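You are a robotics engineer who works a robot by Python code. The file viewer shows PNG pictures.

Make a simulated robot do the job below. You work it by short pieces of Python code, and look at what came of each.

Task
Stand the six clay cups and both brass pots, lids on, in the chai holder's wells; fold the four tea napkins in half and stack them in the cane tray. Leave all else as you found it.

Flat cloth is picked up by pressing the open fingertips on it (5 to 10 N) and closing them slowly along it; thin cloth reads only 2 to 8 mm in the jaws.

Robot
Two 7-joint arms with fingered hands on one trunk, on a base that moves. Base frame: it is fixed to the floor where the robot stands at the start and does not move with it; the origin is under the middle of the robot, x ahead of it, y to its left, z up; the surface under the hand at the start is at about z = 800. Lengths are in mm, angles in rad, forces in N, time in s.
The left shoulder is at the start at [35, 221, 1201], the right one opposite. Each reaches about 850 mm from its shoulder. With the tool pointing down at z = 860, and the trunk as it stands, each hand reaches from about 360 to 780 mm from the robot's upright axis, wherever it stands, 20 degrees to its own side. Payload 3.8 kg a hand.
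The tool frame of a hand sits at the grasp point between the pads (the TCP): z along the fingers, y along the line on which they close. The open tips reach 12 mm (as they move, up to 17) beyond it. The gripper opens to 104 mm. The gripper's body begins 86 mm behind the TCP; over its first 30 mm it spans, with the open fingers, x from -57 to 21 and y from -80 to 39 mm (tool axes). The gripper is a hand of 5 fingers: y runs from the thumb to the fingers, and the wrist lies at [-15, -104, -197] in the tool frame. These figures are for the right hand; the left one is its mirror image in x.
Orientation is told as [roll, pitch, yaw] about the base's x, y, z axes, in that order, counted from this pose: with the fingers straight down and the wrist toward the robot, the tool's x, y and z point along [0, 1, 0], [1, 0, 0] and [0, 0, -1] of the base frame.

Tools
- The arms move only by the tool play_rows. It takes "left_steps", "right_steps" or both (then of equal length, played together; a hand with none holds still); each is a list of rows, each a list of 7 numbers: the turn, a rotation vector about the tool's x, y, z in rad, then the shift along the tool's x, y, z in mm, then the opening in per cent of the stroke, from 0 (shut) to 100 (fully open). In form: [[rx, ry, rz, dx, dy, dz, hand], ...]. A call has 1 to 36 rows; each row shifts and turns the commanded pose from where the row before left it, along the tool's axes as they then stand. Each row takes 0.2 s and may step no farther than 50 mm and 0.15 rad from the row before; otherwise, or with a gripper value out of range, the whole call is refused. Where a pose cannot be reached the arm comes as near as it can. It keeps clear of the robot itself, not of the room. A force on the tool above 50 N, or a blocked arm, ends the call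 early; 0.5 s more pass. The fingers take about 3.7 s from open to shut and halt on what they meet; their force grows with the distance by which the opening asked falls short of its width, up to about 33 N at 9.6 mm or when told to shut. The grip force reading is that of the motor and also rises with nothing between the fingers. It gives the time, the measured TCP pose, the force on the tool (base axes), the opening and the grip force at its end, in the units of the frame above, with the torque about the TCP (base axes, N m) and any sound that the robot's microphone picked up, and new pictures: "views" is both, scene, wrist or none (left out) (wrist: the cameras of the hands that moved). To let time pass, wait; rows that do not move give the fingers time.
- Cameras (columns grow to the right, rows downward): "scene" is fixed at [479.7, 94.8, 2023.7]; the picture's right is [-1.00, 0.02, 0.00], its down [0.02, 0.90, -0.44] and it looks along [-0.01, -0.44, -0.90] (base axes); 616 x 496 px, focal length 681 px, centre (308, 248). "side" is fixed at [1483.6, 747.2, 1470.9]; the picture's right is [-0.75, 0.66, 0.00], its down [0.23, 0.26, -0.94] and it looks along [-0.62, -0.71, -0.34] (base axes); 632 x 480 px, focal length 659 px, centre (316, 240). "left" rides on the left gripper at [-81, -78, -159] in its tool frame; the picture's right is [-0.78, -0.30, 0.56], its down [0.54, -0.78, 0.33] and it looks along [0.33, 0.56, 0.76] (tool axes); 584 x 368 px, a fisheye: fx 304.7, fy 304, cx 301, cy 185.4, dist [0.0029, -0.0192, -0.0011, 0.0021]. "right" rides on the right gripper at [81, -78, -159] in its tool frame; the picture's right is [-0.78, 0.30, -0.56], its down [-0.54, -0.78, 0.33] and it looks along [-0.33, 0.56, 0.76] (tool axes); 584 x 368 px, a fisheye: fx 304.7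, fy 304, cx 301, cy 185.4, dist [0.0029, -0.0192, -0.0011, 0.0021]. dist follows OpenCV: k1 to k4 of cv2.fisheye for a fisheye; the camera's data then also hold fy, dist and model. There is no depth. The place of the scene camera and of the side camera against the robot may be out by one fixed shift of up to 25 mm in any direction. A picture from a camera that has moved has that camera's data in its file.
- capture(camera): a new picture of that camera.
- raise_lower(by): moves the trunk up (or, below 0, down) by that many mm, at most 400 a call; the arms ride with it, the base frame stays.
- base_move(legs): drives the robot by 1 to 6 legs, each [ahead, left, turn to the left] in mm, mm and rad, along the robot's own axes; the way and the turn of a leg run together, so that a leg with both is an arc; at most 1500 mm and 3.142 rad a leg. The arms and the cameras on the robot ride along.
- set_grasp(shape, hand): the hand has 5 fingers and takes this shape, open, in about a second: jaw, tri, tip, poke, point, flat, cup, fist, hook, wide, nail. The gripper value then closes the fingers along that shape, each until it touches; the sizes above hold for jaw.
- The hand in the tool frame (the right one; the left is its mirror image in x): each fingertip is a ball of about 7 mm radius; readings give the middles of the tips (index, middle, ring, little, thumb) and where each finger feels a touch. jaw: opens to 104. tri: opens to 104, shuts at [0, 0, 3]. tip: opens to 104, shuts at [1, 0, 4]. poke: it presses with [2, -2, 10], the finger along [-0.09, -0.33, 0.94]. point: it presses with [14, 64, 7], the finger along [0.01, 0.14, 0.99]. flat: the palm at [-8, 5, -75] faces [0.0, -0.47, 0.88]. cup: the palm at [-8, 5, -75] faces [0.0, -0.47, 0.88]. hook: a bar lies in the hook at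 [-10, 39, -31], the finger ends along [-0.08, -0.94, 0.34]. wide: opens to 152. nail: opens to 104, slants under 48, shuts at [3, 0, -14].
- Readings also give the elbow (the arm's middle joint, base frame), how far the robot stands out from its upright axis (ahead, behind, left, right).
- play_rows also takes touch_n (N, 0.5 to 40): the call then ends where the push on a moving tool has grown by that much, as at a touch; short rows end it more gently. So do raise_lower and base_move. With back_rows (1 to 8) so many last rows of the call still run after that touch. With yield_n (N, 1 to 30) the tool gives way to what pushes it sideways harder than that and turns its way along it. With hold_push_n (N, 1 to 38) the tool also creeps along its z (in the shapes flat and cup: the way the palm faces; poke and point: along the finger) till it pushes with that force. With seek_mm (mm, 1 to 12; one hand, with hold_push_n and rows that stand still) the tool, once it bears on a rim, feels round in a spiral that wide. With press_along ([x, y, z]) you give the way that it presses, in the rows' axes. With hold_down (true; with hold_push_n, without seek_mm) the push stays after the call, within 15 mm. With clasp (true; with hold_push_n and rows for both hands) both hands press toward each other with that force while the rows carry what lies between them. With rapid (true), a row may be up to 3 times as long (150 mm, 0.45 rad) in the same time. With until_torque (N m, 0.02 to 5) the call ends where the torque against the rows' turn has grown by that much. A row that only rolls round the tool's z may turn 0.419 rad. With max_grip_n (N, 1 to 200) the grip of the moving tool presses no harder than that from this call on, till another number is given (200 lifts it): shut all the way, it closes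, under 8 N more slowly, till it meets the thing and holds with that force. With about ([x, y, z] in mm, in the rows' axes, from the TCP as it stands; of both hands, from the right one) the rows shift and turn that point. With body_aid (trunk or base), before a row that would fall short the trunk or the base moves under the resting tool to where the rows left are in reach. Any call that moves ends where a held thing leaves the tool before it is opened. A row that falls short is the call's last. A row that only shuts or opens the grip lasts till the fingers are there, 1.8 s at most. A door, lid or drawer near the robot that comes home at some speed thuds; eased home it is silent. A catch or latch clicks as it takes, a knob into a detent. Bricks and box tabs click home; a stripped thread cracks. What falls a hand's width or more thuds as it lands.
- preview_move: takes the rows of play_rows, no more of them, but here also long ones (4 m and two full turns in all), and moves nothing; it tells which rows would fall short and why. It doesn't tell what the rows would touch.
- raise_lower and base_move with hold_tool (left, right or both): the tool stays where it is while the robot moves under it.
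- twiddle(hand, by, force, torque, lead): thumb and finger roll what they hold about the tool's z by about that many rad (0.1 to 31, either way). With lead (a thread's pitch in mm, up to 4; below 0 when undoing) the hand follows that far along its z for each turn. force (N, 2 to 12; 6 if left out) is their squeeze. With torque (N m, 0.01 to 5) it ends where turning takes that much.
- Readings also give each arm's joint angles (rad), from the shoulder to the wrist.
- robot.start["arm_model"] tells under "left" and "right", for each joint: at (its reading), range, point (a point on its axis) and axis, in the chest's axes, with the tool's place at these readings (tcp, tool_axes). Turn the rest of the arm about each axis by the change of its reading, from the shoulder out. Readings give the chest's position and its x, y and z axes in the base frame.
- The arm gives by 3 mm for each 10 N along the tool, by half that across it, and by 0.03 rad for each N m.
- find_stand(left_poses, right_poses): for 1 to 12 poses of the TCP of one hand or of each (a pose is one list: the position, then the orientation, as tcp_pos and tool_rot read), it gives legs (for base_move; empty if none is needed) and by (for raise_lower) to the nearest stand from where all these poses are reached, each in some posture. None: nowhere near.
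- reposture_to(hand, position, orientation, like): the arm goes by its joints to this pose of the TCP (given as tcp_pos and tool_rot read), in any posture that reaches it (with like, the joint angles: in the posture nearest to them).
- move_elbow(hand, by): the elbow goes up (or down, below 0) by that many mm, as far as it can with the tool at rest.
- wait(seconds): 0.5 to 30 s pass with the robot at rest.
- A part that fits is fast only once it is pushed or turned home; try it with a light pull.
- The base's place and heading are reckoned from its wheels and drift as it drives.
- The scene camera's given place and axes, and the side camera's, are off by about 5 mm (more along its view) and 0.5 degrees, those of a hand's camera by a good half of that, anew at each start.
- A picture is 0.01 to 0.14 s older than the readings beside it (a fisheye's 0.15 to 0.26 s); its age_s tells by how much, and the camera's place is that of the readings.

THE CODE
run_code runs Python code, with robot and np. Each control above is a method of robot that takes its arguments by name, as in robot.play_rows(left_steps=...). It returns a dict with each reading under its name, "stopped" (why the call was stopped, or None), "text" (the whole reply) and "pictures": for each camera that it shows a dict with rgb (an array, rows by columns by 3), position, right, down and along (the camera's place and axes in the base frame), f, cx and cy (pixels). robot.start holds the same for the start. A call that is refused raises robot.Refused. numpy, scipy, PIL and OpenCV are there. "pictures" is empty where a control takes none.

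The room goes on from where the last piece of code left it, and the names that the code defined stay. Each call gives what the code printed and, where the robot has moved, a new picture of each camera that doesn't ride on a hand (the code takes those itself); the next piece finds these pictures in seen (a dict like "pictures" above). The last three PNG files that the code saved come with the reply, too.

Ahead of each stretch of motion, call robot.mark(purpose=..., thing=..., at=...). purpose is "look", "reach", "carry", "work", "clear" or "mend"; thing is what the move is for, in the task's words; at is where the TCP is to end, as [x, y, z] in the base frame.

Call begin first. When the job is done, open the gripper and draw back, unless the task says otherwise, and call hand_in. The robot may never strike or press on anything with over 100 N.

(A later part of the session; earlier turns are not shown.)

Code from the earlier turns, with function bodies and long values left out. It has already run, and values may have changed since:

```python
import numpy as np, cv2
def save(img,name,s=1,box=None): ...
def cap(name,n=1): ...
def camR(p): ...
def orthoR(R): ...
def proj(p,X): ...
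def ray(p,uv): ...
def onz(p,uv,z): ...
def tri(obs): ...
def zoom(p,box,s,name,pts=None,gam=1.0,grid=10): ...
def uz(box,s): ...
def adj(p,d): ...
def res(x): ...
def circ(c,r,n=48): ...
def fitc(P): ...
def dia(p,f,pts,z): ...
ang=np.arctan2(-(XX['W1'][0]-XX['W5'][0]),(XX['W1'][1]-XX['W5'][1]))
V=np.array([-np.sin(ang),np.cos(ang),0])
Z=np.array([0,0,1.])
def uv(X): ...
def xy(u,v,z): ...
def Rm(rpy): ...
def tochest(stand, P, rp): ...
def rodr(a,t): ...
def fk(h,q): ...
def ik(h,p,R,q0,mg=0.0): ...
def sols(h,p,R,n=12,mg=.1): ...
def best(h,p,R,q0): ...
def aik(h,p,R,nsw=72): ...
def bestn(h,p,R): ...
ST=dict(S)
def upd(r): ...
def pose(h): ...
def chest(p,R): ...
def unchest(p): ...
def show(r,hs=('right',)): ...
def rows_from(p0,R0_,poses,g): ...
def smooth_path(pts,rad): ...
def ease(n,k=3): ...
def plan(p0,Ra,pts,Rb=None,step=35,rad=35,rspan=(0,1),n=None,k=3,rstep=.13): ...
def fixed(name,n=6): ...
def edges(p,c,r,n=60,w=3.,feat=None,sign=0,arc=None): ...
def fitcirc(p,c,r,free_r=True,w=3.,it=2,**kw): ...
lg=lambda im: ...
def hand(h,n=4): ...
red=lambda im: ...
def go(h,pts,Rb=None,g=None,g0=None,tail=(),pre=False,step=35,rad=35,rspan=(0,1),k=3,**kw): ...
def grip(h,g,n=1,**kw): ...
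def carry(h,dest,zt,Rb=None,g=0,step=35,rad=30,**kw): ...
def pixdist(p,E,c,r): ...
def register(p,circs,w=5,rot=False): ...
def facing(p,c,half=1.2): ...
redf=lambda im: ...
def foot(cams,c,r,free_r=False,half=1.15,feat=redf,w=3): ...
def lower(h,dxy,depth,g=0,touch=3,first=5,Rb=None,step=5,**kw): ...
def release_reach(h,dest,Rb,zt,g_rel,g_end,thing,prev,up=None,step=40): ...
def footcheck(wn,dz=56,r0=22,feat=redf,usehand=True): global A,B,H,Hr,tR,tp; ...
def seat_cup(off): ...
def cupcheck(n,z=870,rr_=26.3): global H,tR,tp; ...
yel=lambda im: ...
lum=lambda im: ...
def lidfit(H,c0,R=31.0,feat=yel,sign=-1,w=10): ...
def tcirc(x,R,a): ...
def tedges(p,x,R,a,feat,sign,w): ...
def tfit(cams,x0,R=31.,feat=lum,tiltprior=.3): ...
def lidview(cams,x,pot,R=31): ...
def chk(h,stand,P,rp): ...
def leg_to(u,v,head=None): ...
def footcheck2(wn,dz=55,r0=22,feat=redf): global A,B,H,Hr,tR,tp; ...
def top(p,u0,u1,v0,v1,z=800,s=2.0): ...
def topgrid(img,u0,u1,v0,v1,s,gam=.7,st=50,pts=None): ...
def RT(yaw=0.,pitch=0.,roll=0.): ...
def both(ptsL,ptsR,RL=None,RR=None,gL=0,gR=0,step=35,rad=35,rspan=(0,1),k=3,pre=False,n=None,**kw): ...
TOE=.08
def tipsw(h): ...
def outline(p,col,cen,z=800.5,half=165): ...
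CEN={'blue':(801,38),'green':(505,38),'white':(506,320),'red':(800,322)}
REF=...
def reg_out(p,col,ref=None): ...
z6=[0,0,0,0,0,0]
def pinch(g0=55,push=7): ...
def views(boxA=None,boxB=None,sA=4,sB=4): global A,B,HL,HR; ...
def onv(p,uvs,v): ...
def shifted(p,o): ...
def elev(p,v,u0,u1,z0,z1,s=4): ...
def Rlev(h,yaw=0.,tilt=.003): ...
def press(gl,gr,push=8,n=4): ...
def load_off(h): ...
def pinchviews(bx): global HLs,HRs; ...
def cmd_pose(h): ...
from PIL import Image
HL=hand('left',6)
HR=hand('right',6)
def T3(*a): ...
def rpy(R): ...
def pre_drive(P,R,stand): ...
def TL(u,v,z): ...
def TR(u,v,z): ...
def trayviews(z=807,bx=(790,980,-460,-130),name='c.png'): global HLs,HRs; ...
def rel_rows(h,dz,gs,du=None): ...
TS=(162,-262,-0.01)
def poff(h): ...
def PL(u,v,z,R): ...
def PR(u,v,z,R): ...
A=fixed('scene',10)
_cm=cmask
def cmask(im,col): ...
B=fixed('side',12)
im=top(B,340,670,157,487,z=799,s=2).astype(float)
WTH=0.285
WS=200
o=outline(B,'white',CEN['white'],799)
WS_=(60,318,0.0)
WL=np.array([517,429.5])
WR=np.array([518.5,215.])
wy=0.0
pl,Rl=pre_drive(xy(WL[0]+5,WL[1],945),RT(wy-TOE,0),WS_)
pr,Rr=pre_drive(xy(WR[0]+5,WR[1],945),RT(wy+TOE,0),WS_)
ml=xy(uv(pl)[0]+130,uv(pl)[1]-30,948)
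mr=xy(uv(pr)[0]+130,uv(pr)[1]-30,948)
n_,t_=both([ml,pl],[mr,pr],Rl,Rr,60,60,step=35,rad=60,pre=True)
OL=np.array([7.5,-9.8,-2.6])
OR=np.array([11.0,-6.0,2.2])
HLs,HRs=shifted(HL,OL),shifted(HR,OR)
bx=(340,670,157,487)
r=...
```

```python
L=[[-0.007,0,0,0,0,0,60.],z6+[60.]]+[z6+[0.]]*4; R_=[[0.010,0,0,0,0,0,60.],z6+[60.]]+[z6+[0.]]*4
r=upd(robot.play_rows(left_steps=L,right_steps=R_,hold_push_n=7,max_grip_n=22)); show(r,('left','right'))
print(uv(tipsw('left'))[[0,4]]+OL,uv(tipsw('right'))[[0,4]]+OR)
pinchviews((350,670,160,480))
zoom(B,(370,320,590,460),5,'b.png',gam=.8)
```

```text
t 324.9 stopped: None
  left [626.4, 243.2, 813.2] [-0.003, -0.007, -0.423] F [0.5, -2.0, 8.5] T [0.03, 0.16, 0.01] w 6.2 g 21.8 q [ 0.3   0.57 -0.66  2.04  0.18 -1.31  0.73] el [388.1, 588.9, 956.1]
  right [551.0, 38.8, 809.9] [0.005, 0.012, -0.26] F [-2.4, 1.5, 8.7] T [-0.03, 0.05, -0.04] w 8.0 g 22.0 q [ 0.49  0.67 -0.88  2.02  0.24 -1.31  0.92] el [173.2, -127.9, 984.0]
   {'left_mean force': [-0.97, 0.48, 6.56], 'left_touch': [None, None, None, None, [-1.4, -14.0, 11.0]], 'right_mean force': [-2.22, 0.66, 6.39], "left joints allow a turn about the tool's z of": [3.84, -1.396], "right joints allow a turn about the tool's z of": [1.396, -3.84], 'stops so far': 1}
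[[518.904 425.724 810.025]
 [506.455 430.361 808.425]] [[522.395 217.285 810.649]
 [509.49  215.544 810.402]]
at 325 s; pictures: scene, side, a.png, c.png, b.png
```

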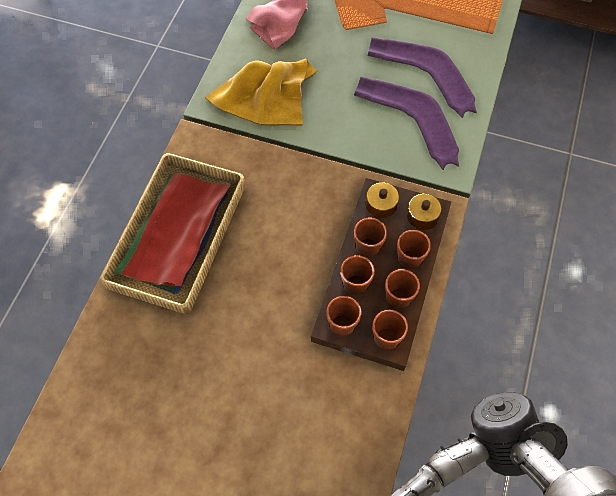

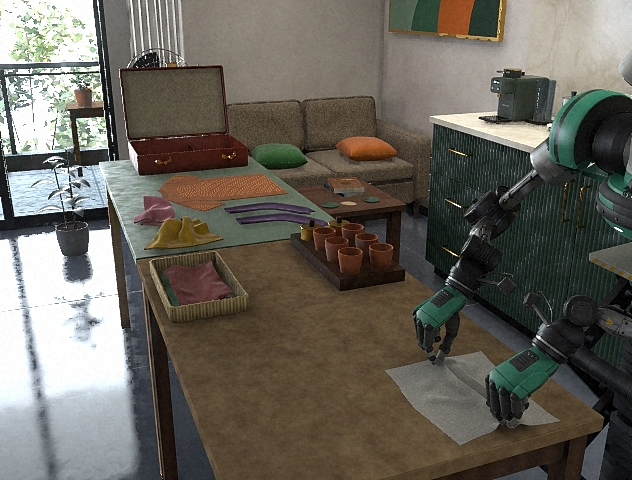

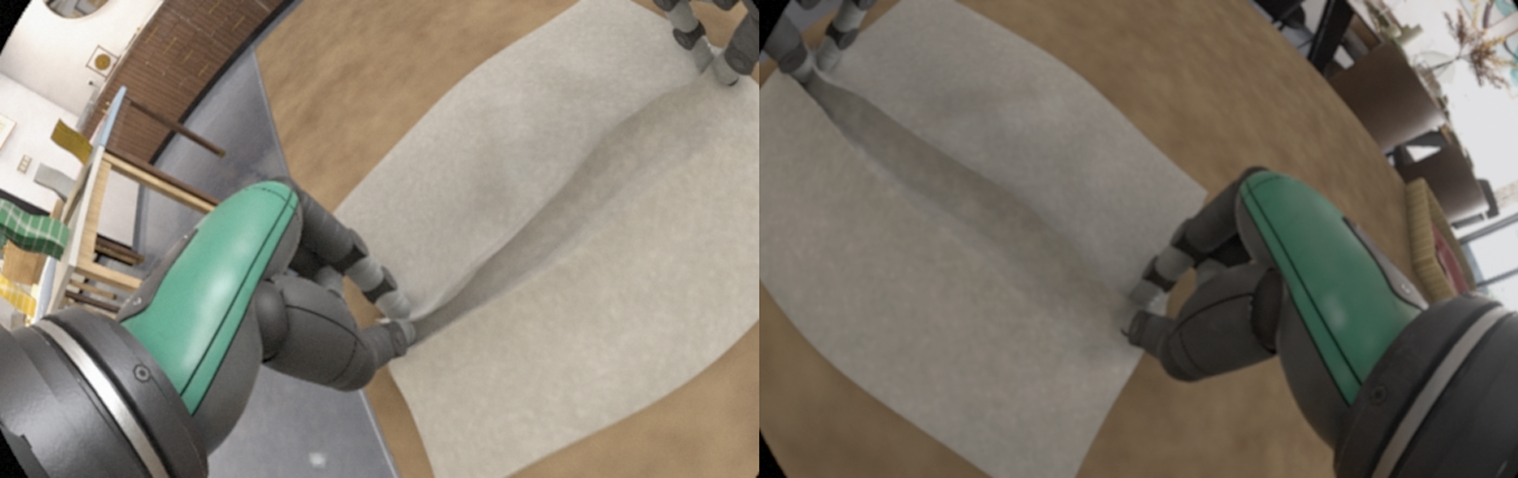

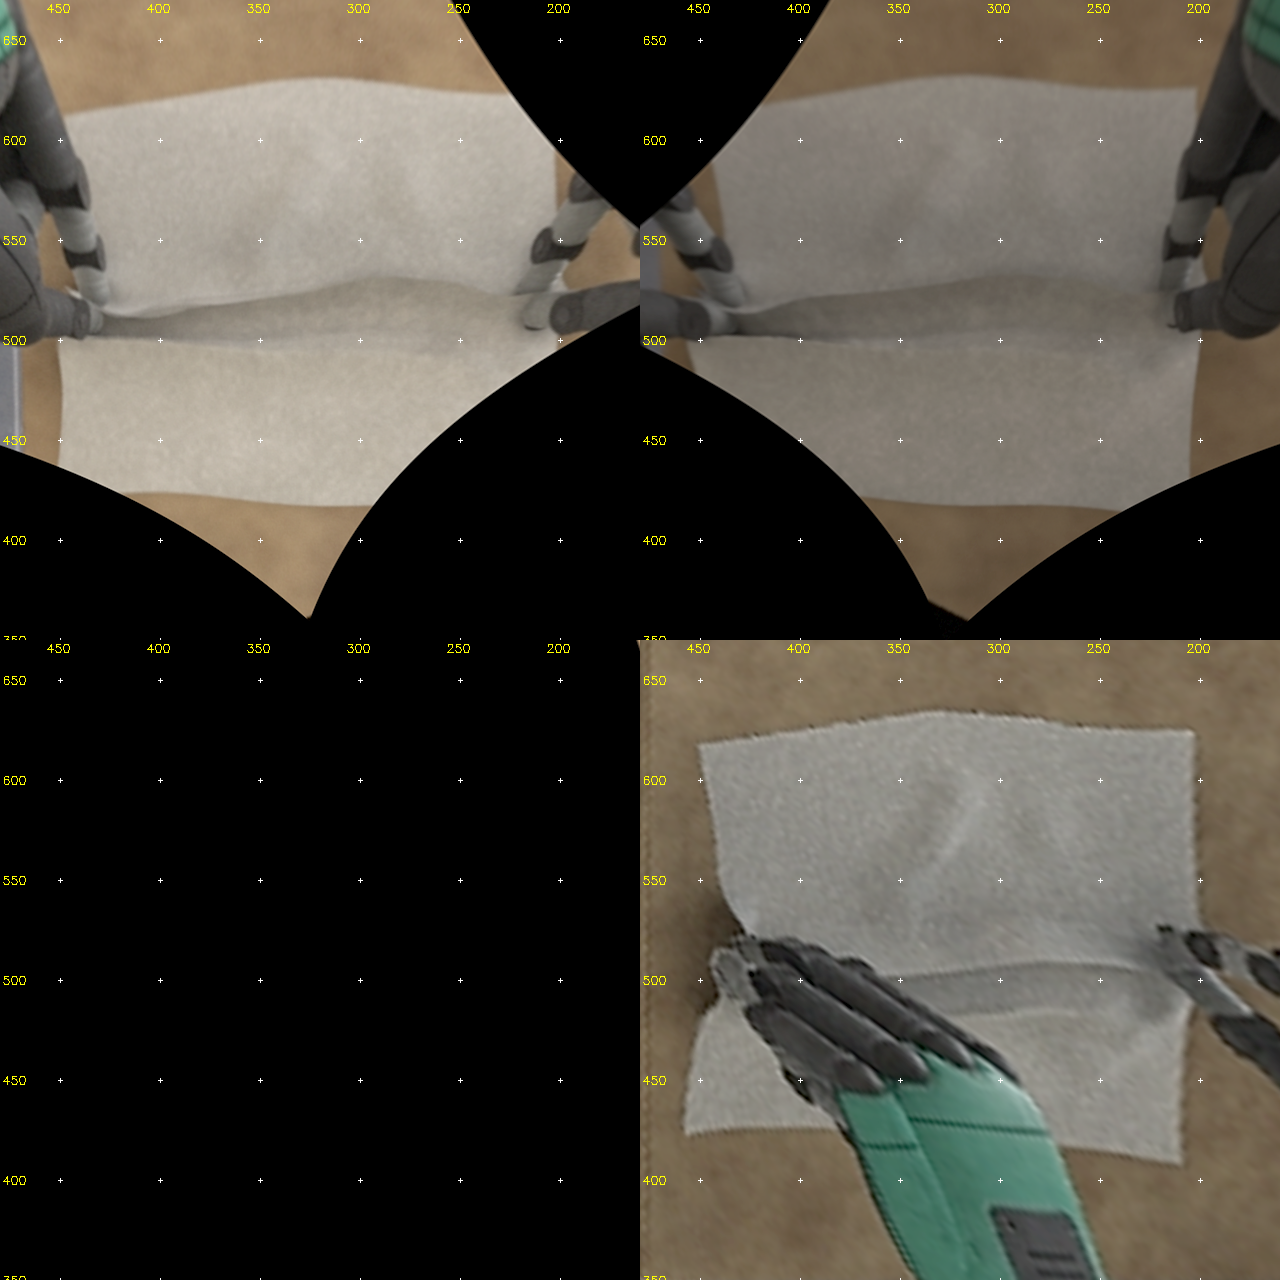

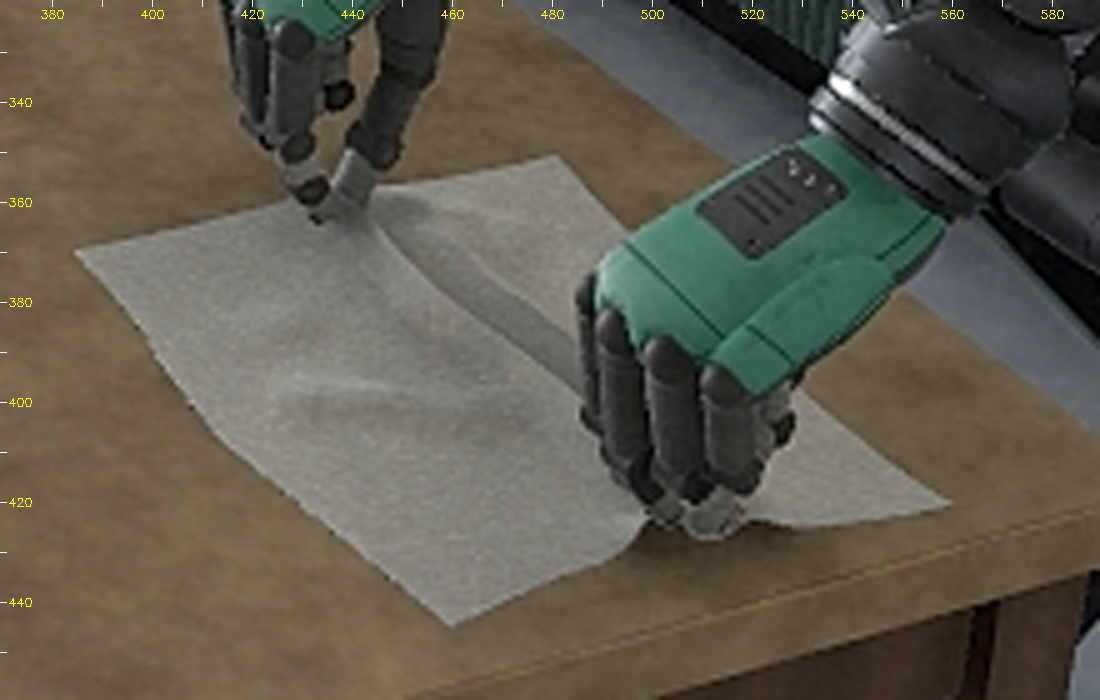

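```python
dz=[1,1,1,1,1.5,2,3,5,7,8]; gs=[0]*10
robot.mark(purpose='work',thing='white tea napkin',at=[float(x) for x in xy(560,322,960)])
r=upd(robot.play_rows(left_steps=rel_rows('left',dz,gs),right_steps=rel_rows('right',dz,gs))); show(r,('left','right'))
print(uv(tipsw('left'))[[0,4]]+OL,uv(tipsw('right'))[[0,4]]+OR)
pinchviews((350,670,160,480))
zoom(B,(370,310,590,460),5,'b.png',gam=.8)
```

```text
t 327.9 stopped: None
  left [626.5, 243.8, 839.0] [-0.002, -0.005, -0.422] F [-0.6, 0.0, -0.4] T [-0.07, -0.1, -0.01] w 0.0 g 21.9 q [ 0.33  0.57 -0.64  2.09  0.21 -1.39  0.71] el [394.0, 588.0, 959.0]
  right [551.5, 37.5, 835.9] [0.002, 0.014, -0.262] F [-0.3, 0.7, -0.5] T [-0.04, -0.1, -0.02] w 6.5 g 21.8 q [ 0.51  0.68 -0.85  2.08  0.28 -1.38  0.91] el [178.1, -132.2, 987.9]
   {"left joints allow a turn about the tool's z of": [3.84, -1.396], "right joints allow a turn about the tool's z of": [1.222, -3.84], 'stops so far': 1}
[[514.862 425.942 834.599]
 [506.897 434.016 833.742]] [[523.304 216.212 836.632]
 [509.579 213.428 836.723]]
at 328 s; pictures: scene, side, a.png, c.png, b.png
```

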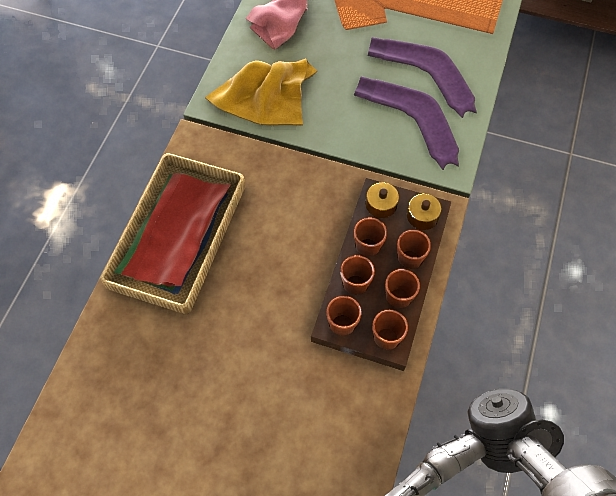

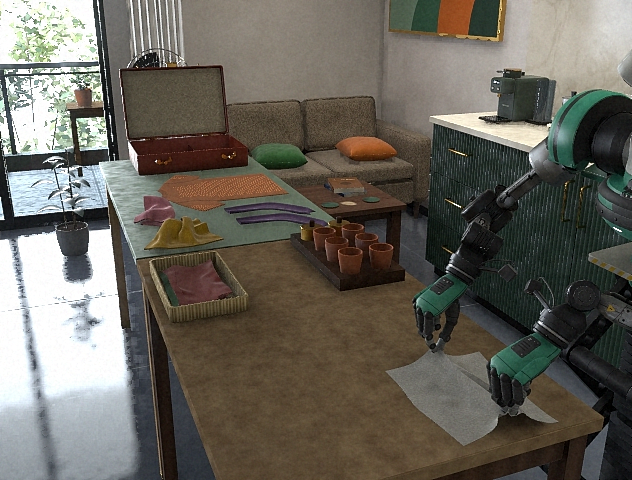

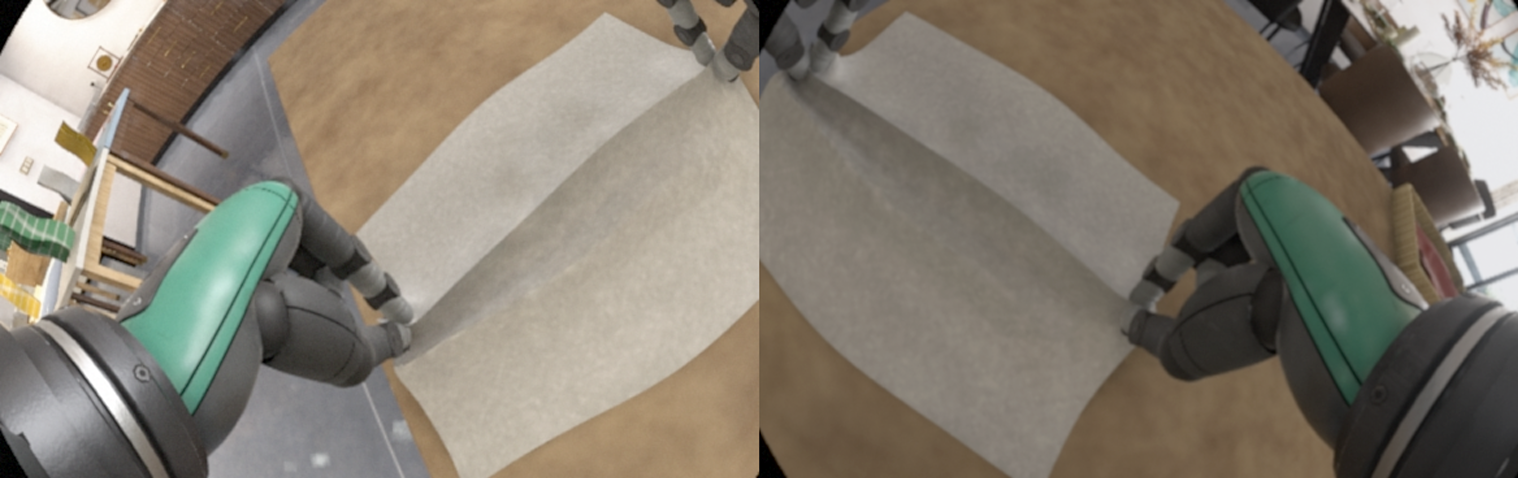

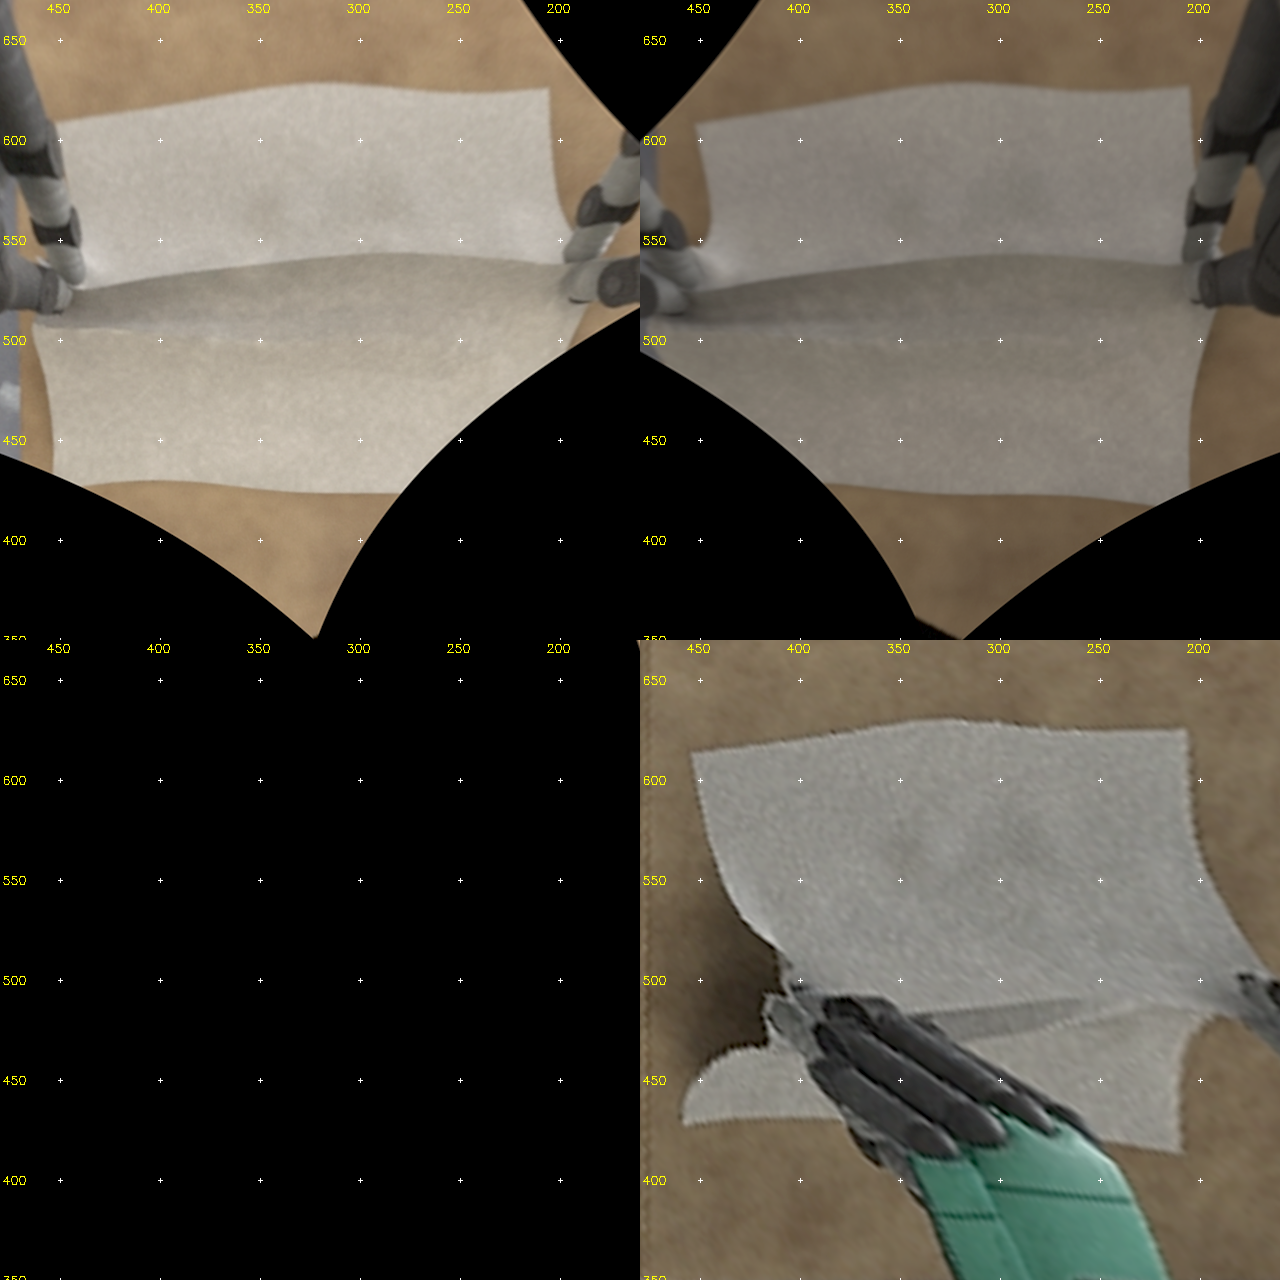

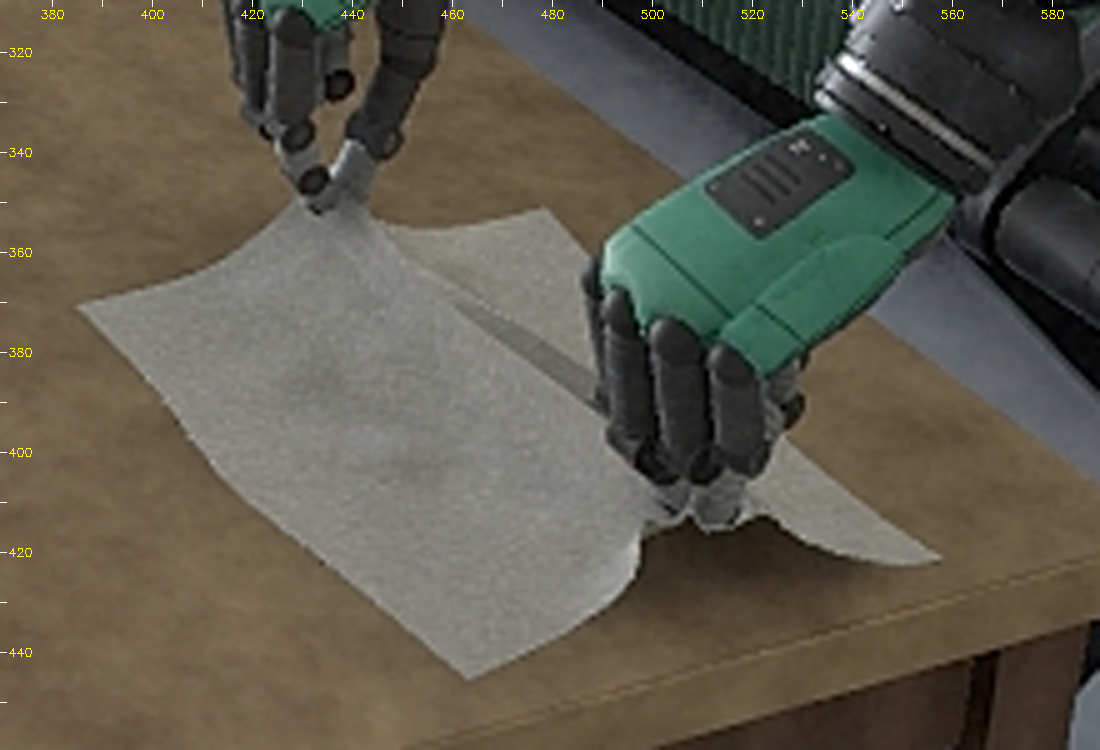

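```python
print(poff('left'),poff('right'))
sp=213.5
Rl0,Rr0=RT(-TOE,.25),RT(TOE,.25)
pl,Rl=pre_drive(xy(865,-299+sp/2,1012)-xy(*(OL-OR)*[1,1,0])-Rl0@poff('left')-OL[2]*Z,Rl0,TS); pr,Rr=pre_drive(xy(865,-299-sp/2,1012)-Rr0@poff('right')-OR[2]*Z,Rr0,TS)
print(uv(pl),uv(pr))
robot.mark(purpose='carry',thing='white tea napkin',at=[float(x) for x in xy(865,-299,1012)])
a=([PL(516,429.5,930,RT(-TOE)),PL(565,424,990,RT(-TOE)),pl],[PR(519,215.5,930,RT(TOE)),PR(567,210.5,990,RT(TOE)),pr],Rl,Rr)
n_,t_=both(*a,step=16,rad=40,rspan=(.25,1),pre=True); print(n_,t_[:100])
r=both(*a,step=16,rad=40,rspan=(.25,1))
views(None,(260,240,440,440),3,5)
```

```text
[ 0.3 -5.8  0. ] [ 1.45 -1.75  0.  ]
[ 769.038  400.309 1016.035] [ 764.484  182.374 1010.233]
26 every row is in reach
left fingertips at the last pose, as now bent (base frame): [[857.0, 118.0, 10
t 333.7 stopped: None
  left [858.8, 120.2, 1015.2] [0.002, -0.248, -0.409] F [-0.5, 0.1, -0.3] T [-0.05, -0.09, -0.01] w 0.0 g 22.0 q [ 1.12  0.2  -0.69  1.22  0.31 -1.19  0.52] el [526.8, 430.9, 1071.8]
  right [782.5, -82.7, 1009.5] [-0.002, -0.248, -0.244] F [-0.2, 0.0, -0.1] T [0.0, -0.01, 0.0] w 4.8 g 21.9 q [ 1.09  0.38 -0.7   1.32  0.46 -1.15  0.47] el [324.2, -105.1, 1069.9]
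   {"left joints allow a turn about the tool's z of": [1.222, -1.222], "right joints allow a turn about the tool's z of": [1.396, -1.222], 'stops so far': 1}
at 335 s; pictures: scene, side, a.png, b.png
```

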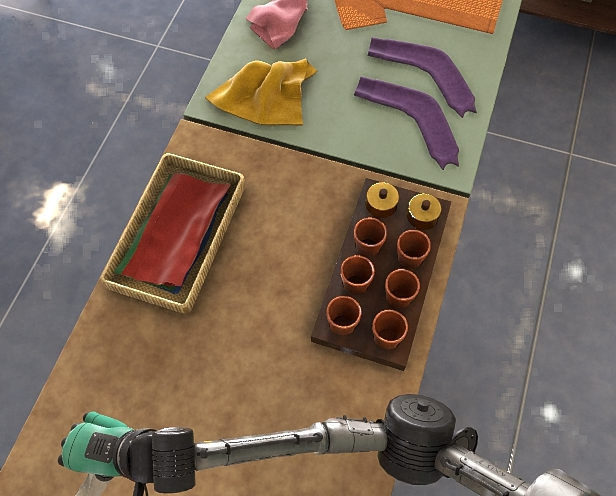

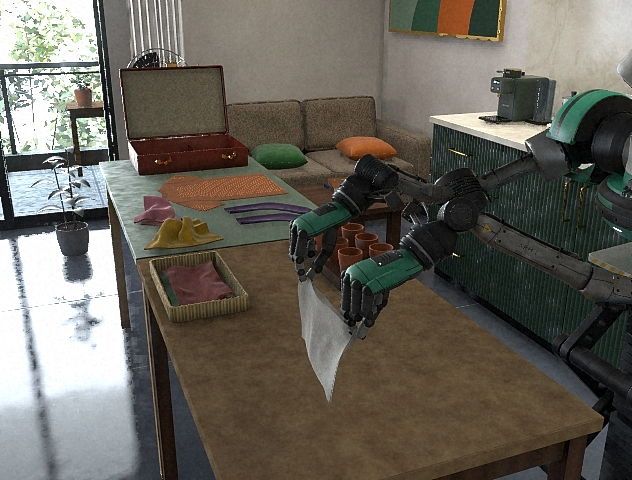

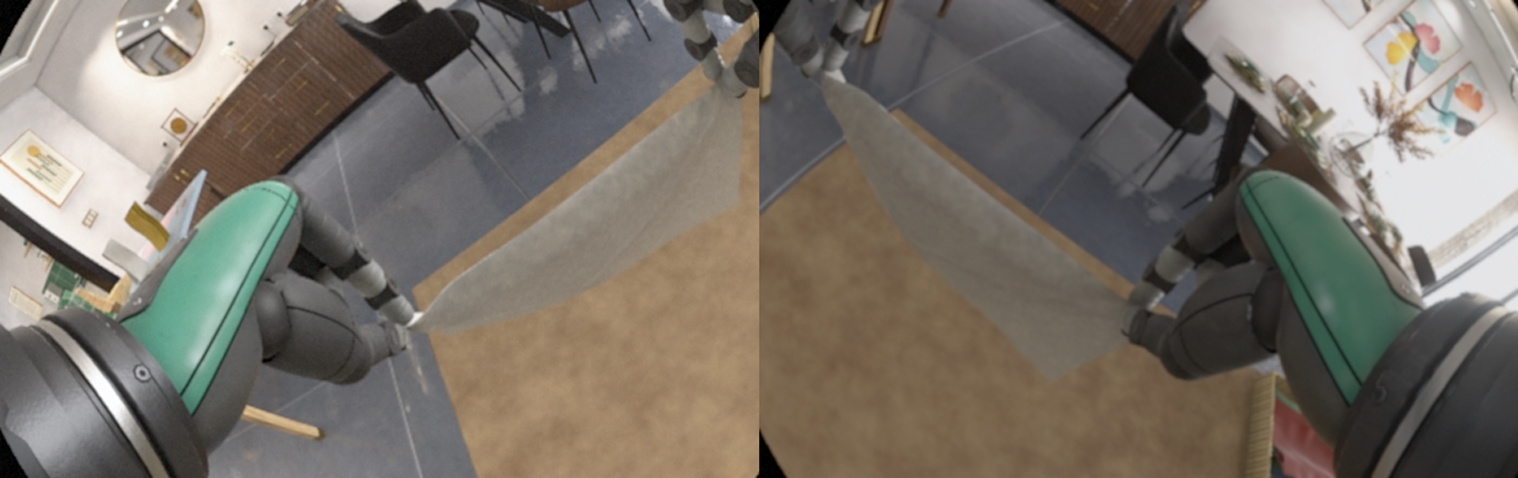

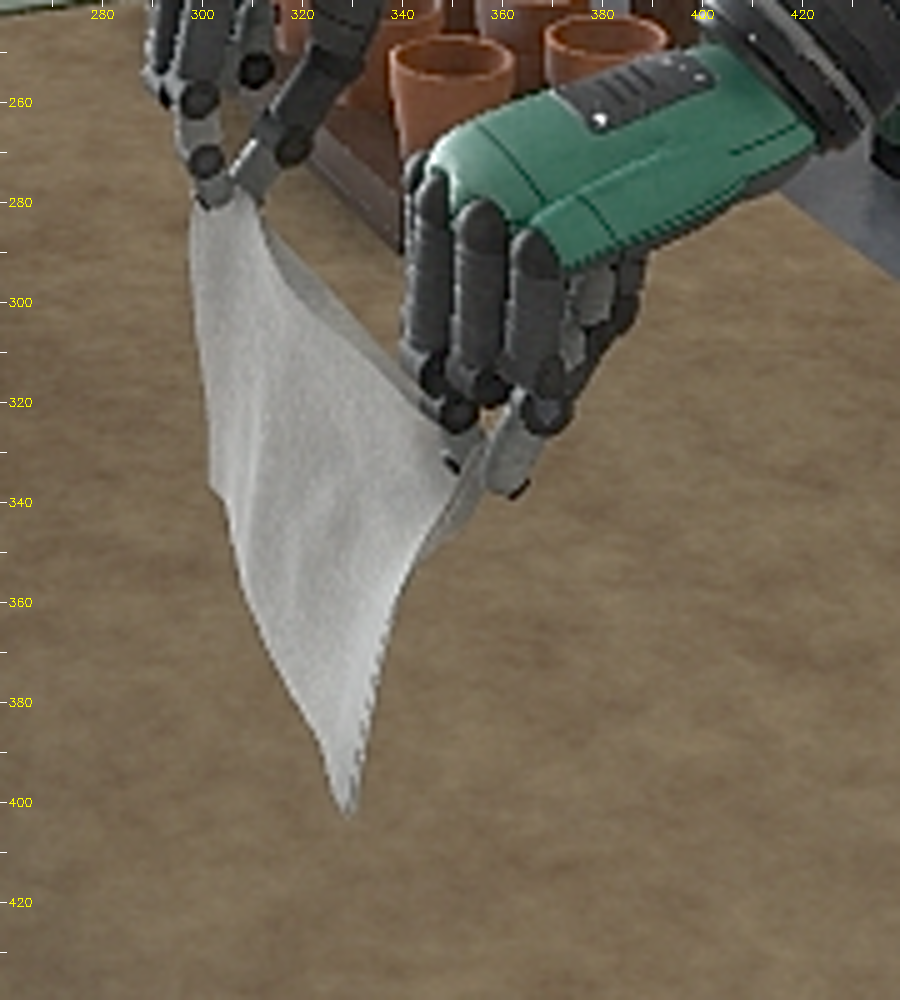

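```python
B=fixed('side',14); zoom(B,(290,265,380,410),7,'a.png',gam=.9)
HL=hand('left',6);HR=hand('right',6)
zoom(HL,(260,30,584,300),4,'b.png',gam=.6); zoom(HR,(0,10,320,310),4,'c.png',gam=.55)
print(uv(tipsw('left'))[[0,4]]+OL,uv(tipsw('right'))[[0,4]]+OR)
```

```text
[[ 775.623  386.961 1010.48 ]
 [ 768.911  396.747 1006.984]] [[ 781.687  179.882 1009.531]
 [ 768.113  177.166 1008.109]]
at 335 s; pictures: a.png, b.png, c.png
```

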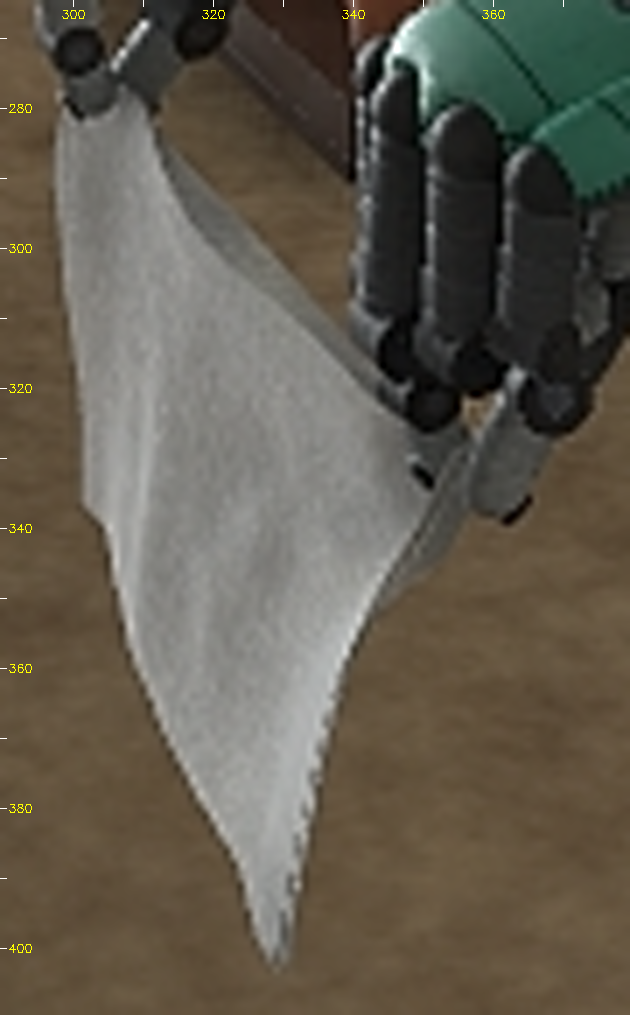

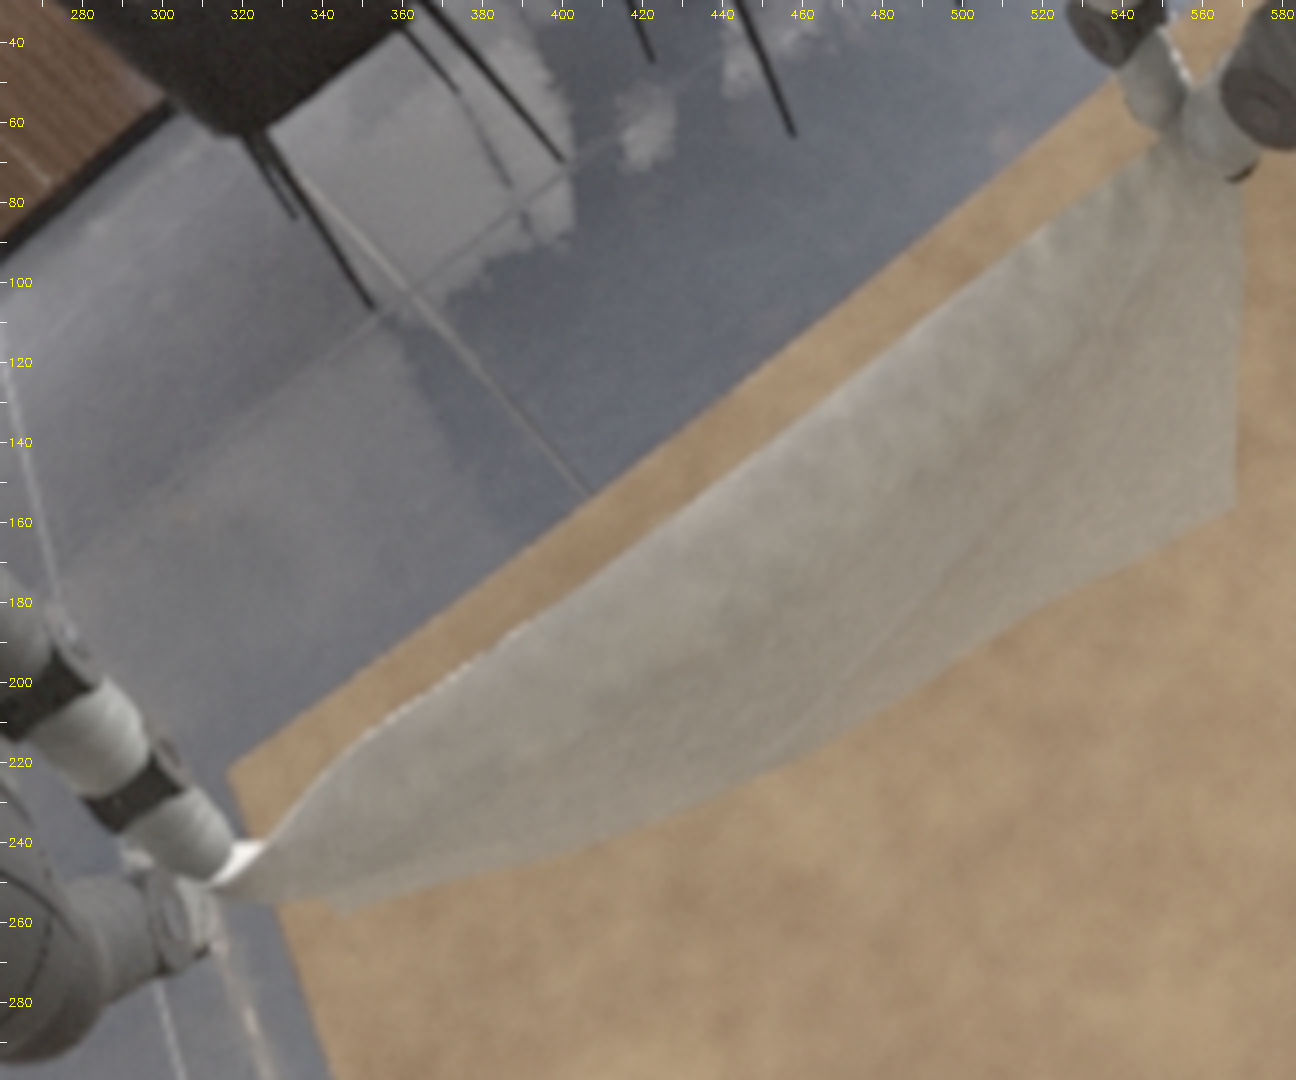

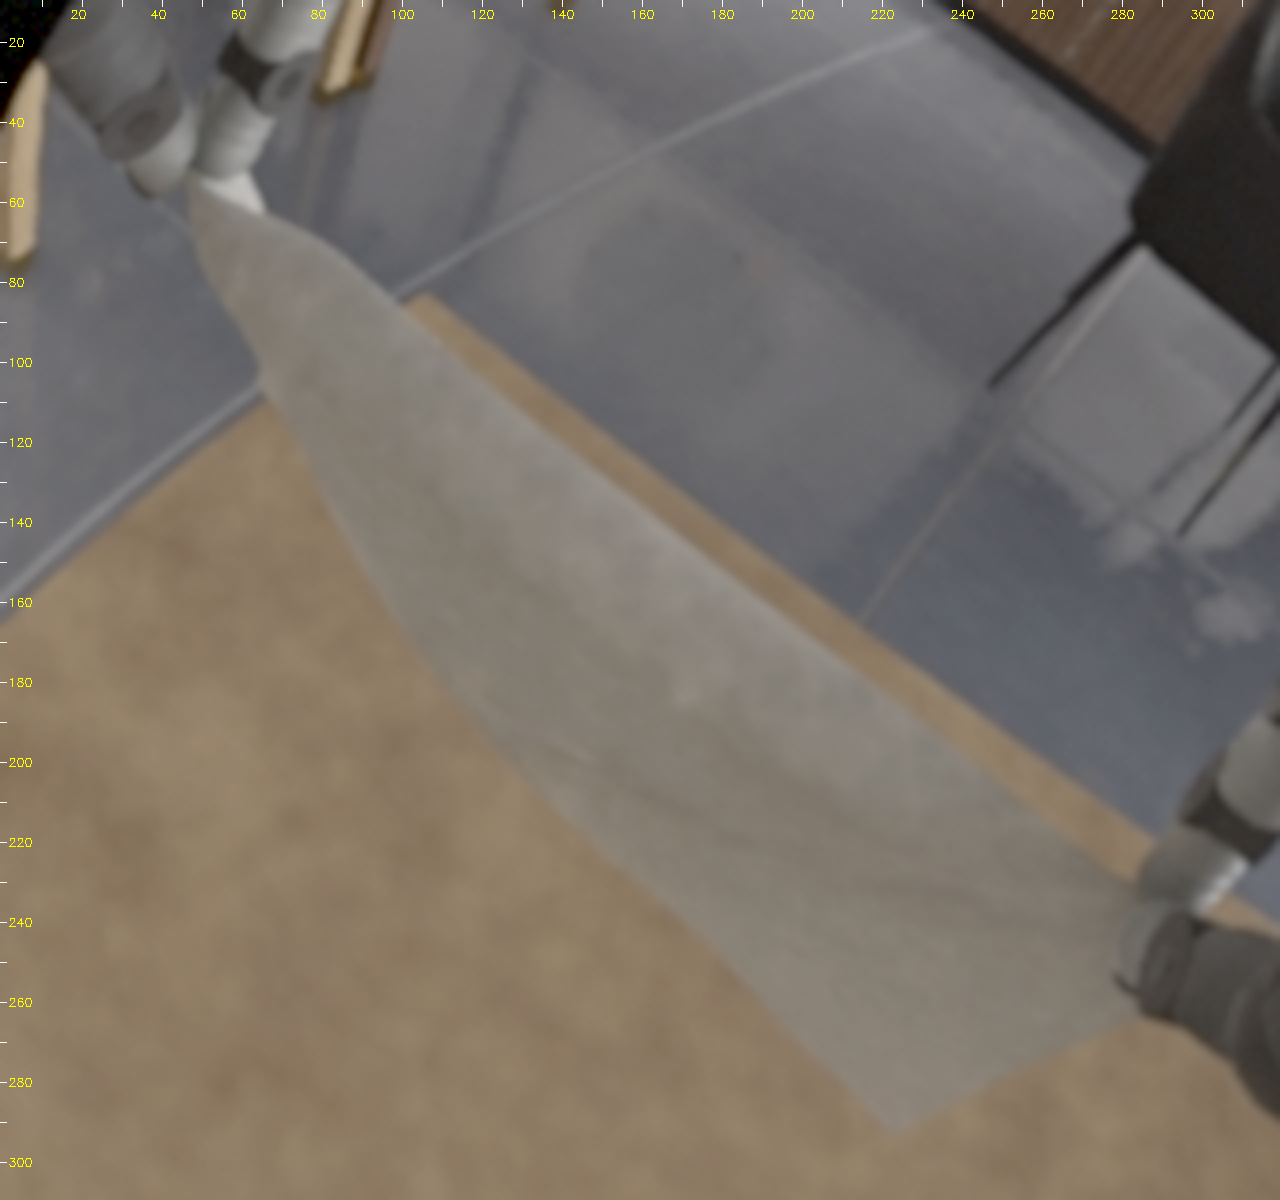

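```python
HLs,HRs=shifted(HL,OL),shifted(HR,OR)
r_=tri([(B,(302,336)),(HLs,(568,156)),(HRs,(223,293))]); print('R',r_[1],uv(r_[0]))
r_=tri([(B,(329,402)),(HLs,(346,258))]); print('L',r_[1],uv(r_[0]),proj(HRs,r_[0]))
# points along the side ray of the left corner
d=ray(B,(329,402))[0]
for v_ in (400,380,360,340,320,300):
    t=(v_-B['position']@V)/(d@V); X=B['position']+t*d; print(np.round(uv(X)),proj(HLs,X).round(0),proj(HRs,X).round(0))
print()
for q in ((312,370),(320,383),(308,355)):
  d=ray(B,q)[0]
  for v_ in (340,300,270,240,210):
    t=(v_-B['position']@V)/(d@V); X=B['position']+t*d; print(q,np.round(uv(X)),proj(HLs,X).round(0),proj(HRs,X).round(0))
```

```text
R [array([0.6, 0.3]), array([-0.8, -0.8]), array([0.8, 0.6])] [778.495 168.395 885.021]
L [array([1.3, 0.6]), array([ 0.2, -2.1])] [825.843 409.996 904.945] [[ 66.888 105.143]]
[824. 400. 899.] [[358. 254.]] [[ 71. 115.]]
[815. 380. 885.] [[383. 256.]] [[ 76. 140.]]
[807. 360. 870.] [[408. 256.]] [[ 82. 165.]]
[798. 340. 855.] [[432. 257.]] [[ 89. 189.]]
[789. 320. 841.] [[455. 257.]] [[ 96. 213.]]
[781. 300. 826.] [[476. 257.]] [[105. 236.]]

(312, 370) [828. 340. 921.] [[397. 208.]] [[116. 133.]]
(312, 370) [812. 300. 895.] [[448. 208.]] [[131. 184.]]
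(312, 370) [800. 270. 876.] [[483. 207.]] [[144. 221.]]
(312, 370) [788. 240. 856.] [[514. 207.]] [[158. 254.]]
(312, 370) [776. 210. 837.] [[541. 206.]] [[172. 285.]]
(320, 383) [814. 340. 895.] [[413. 231.]] [[103. 158.]]
(320, 383) [797. 300. 867.] [[462. 231.]] [[118. 208.]]
(320, 383) [785. 270. 847.] [[494. 230.]] [[131. 243.]]
(320, 383) [773. 240. 826.] [[523. 230.]] [[145. 274.]]
(320, 383) [760. 210. 806.] [[549. 229.]] [[159. 303.]]
(308, 355) [834. 340. 950.] [[381. 188.]] [[127. 109.]]
(308, 355) [819. 300. 925.] [[436. 187.]] [[143. 162.]]
(308, 355) [807. 270. 906.] [[473. 187.]] [[156. 201.]]
(308, 355) [796. 240. 888.] [[507. 186.]] [[170. 237.]]
(308, 355) [784. 210. 869.] [[537. 185.]] [[185. 271.]]
at 335 s; pictures: none, as the robot has not moved
```

```python
Ab=fixed('scene',8); Bb=fixed('side',8)
r=upd(robot.base_move(legs=[leg_to(TS[0]-4,TS[1]+4,ang+TS[2])])); show(r,('left','right')); print(r['robot x, y, heading'],uv(np.r_[r['robot x, y, heading'][:2],0]))
print(uv(pose('left')[0]),uv(pose('right')[0]))
views((90,130,260,320),(130,180,260,330),4,6)
bx=(770,1000,-480,-110)
HLs,HRs=shifted(HL,OL),shifted(HR,OR)
Image.fromarray(np.vstack([np.hstack([topgrid(top(p_,*bx,z=836,s=2),*bx,2) for p_ in pp]) for pp in ((HLs,HRs),(Ab,A))])).save('c.png')
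```

```text
t 338.3 stopped: None
  left [768.6, -447.8, 1015.3] [0.002, -0.25, -0.401] F [-0.4, 0.1, -0.1] T [-0.02, -0.04, -0.01] w 0.0 g 21.6 q [ 1.12  0.2  -0.69  1.22  0.3  -1.19  0.52] el [433.8, -140.0, 1072.1]
  right [693.2, -651.3, 1009.4] [-0.003, -0.248, -0.237] F [-0.5, 0.3, 0.0] T [-0.02, -0.05, -0.01] w 4.8 g 21.8 q [ 1.09  0.38 -0.7   1.32  0.46 -1.15  0.47] el [235.1, -677.0, 1069.9]
   {'stops so far': 1}
[70.2, -290.8, -0.327] [ 163.278 -250.665    0.   ]
[ 874.015 -165.435 1015.3  ] [ 870.898 -382.432 1009.4  ]
at 339 s; pictures: scene, side, a.png, b.png, c.png
```

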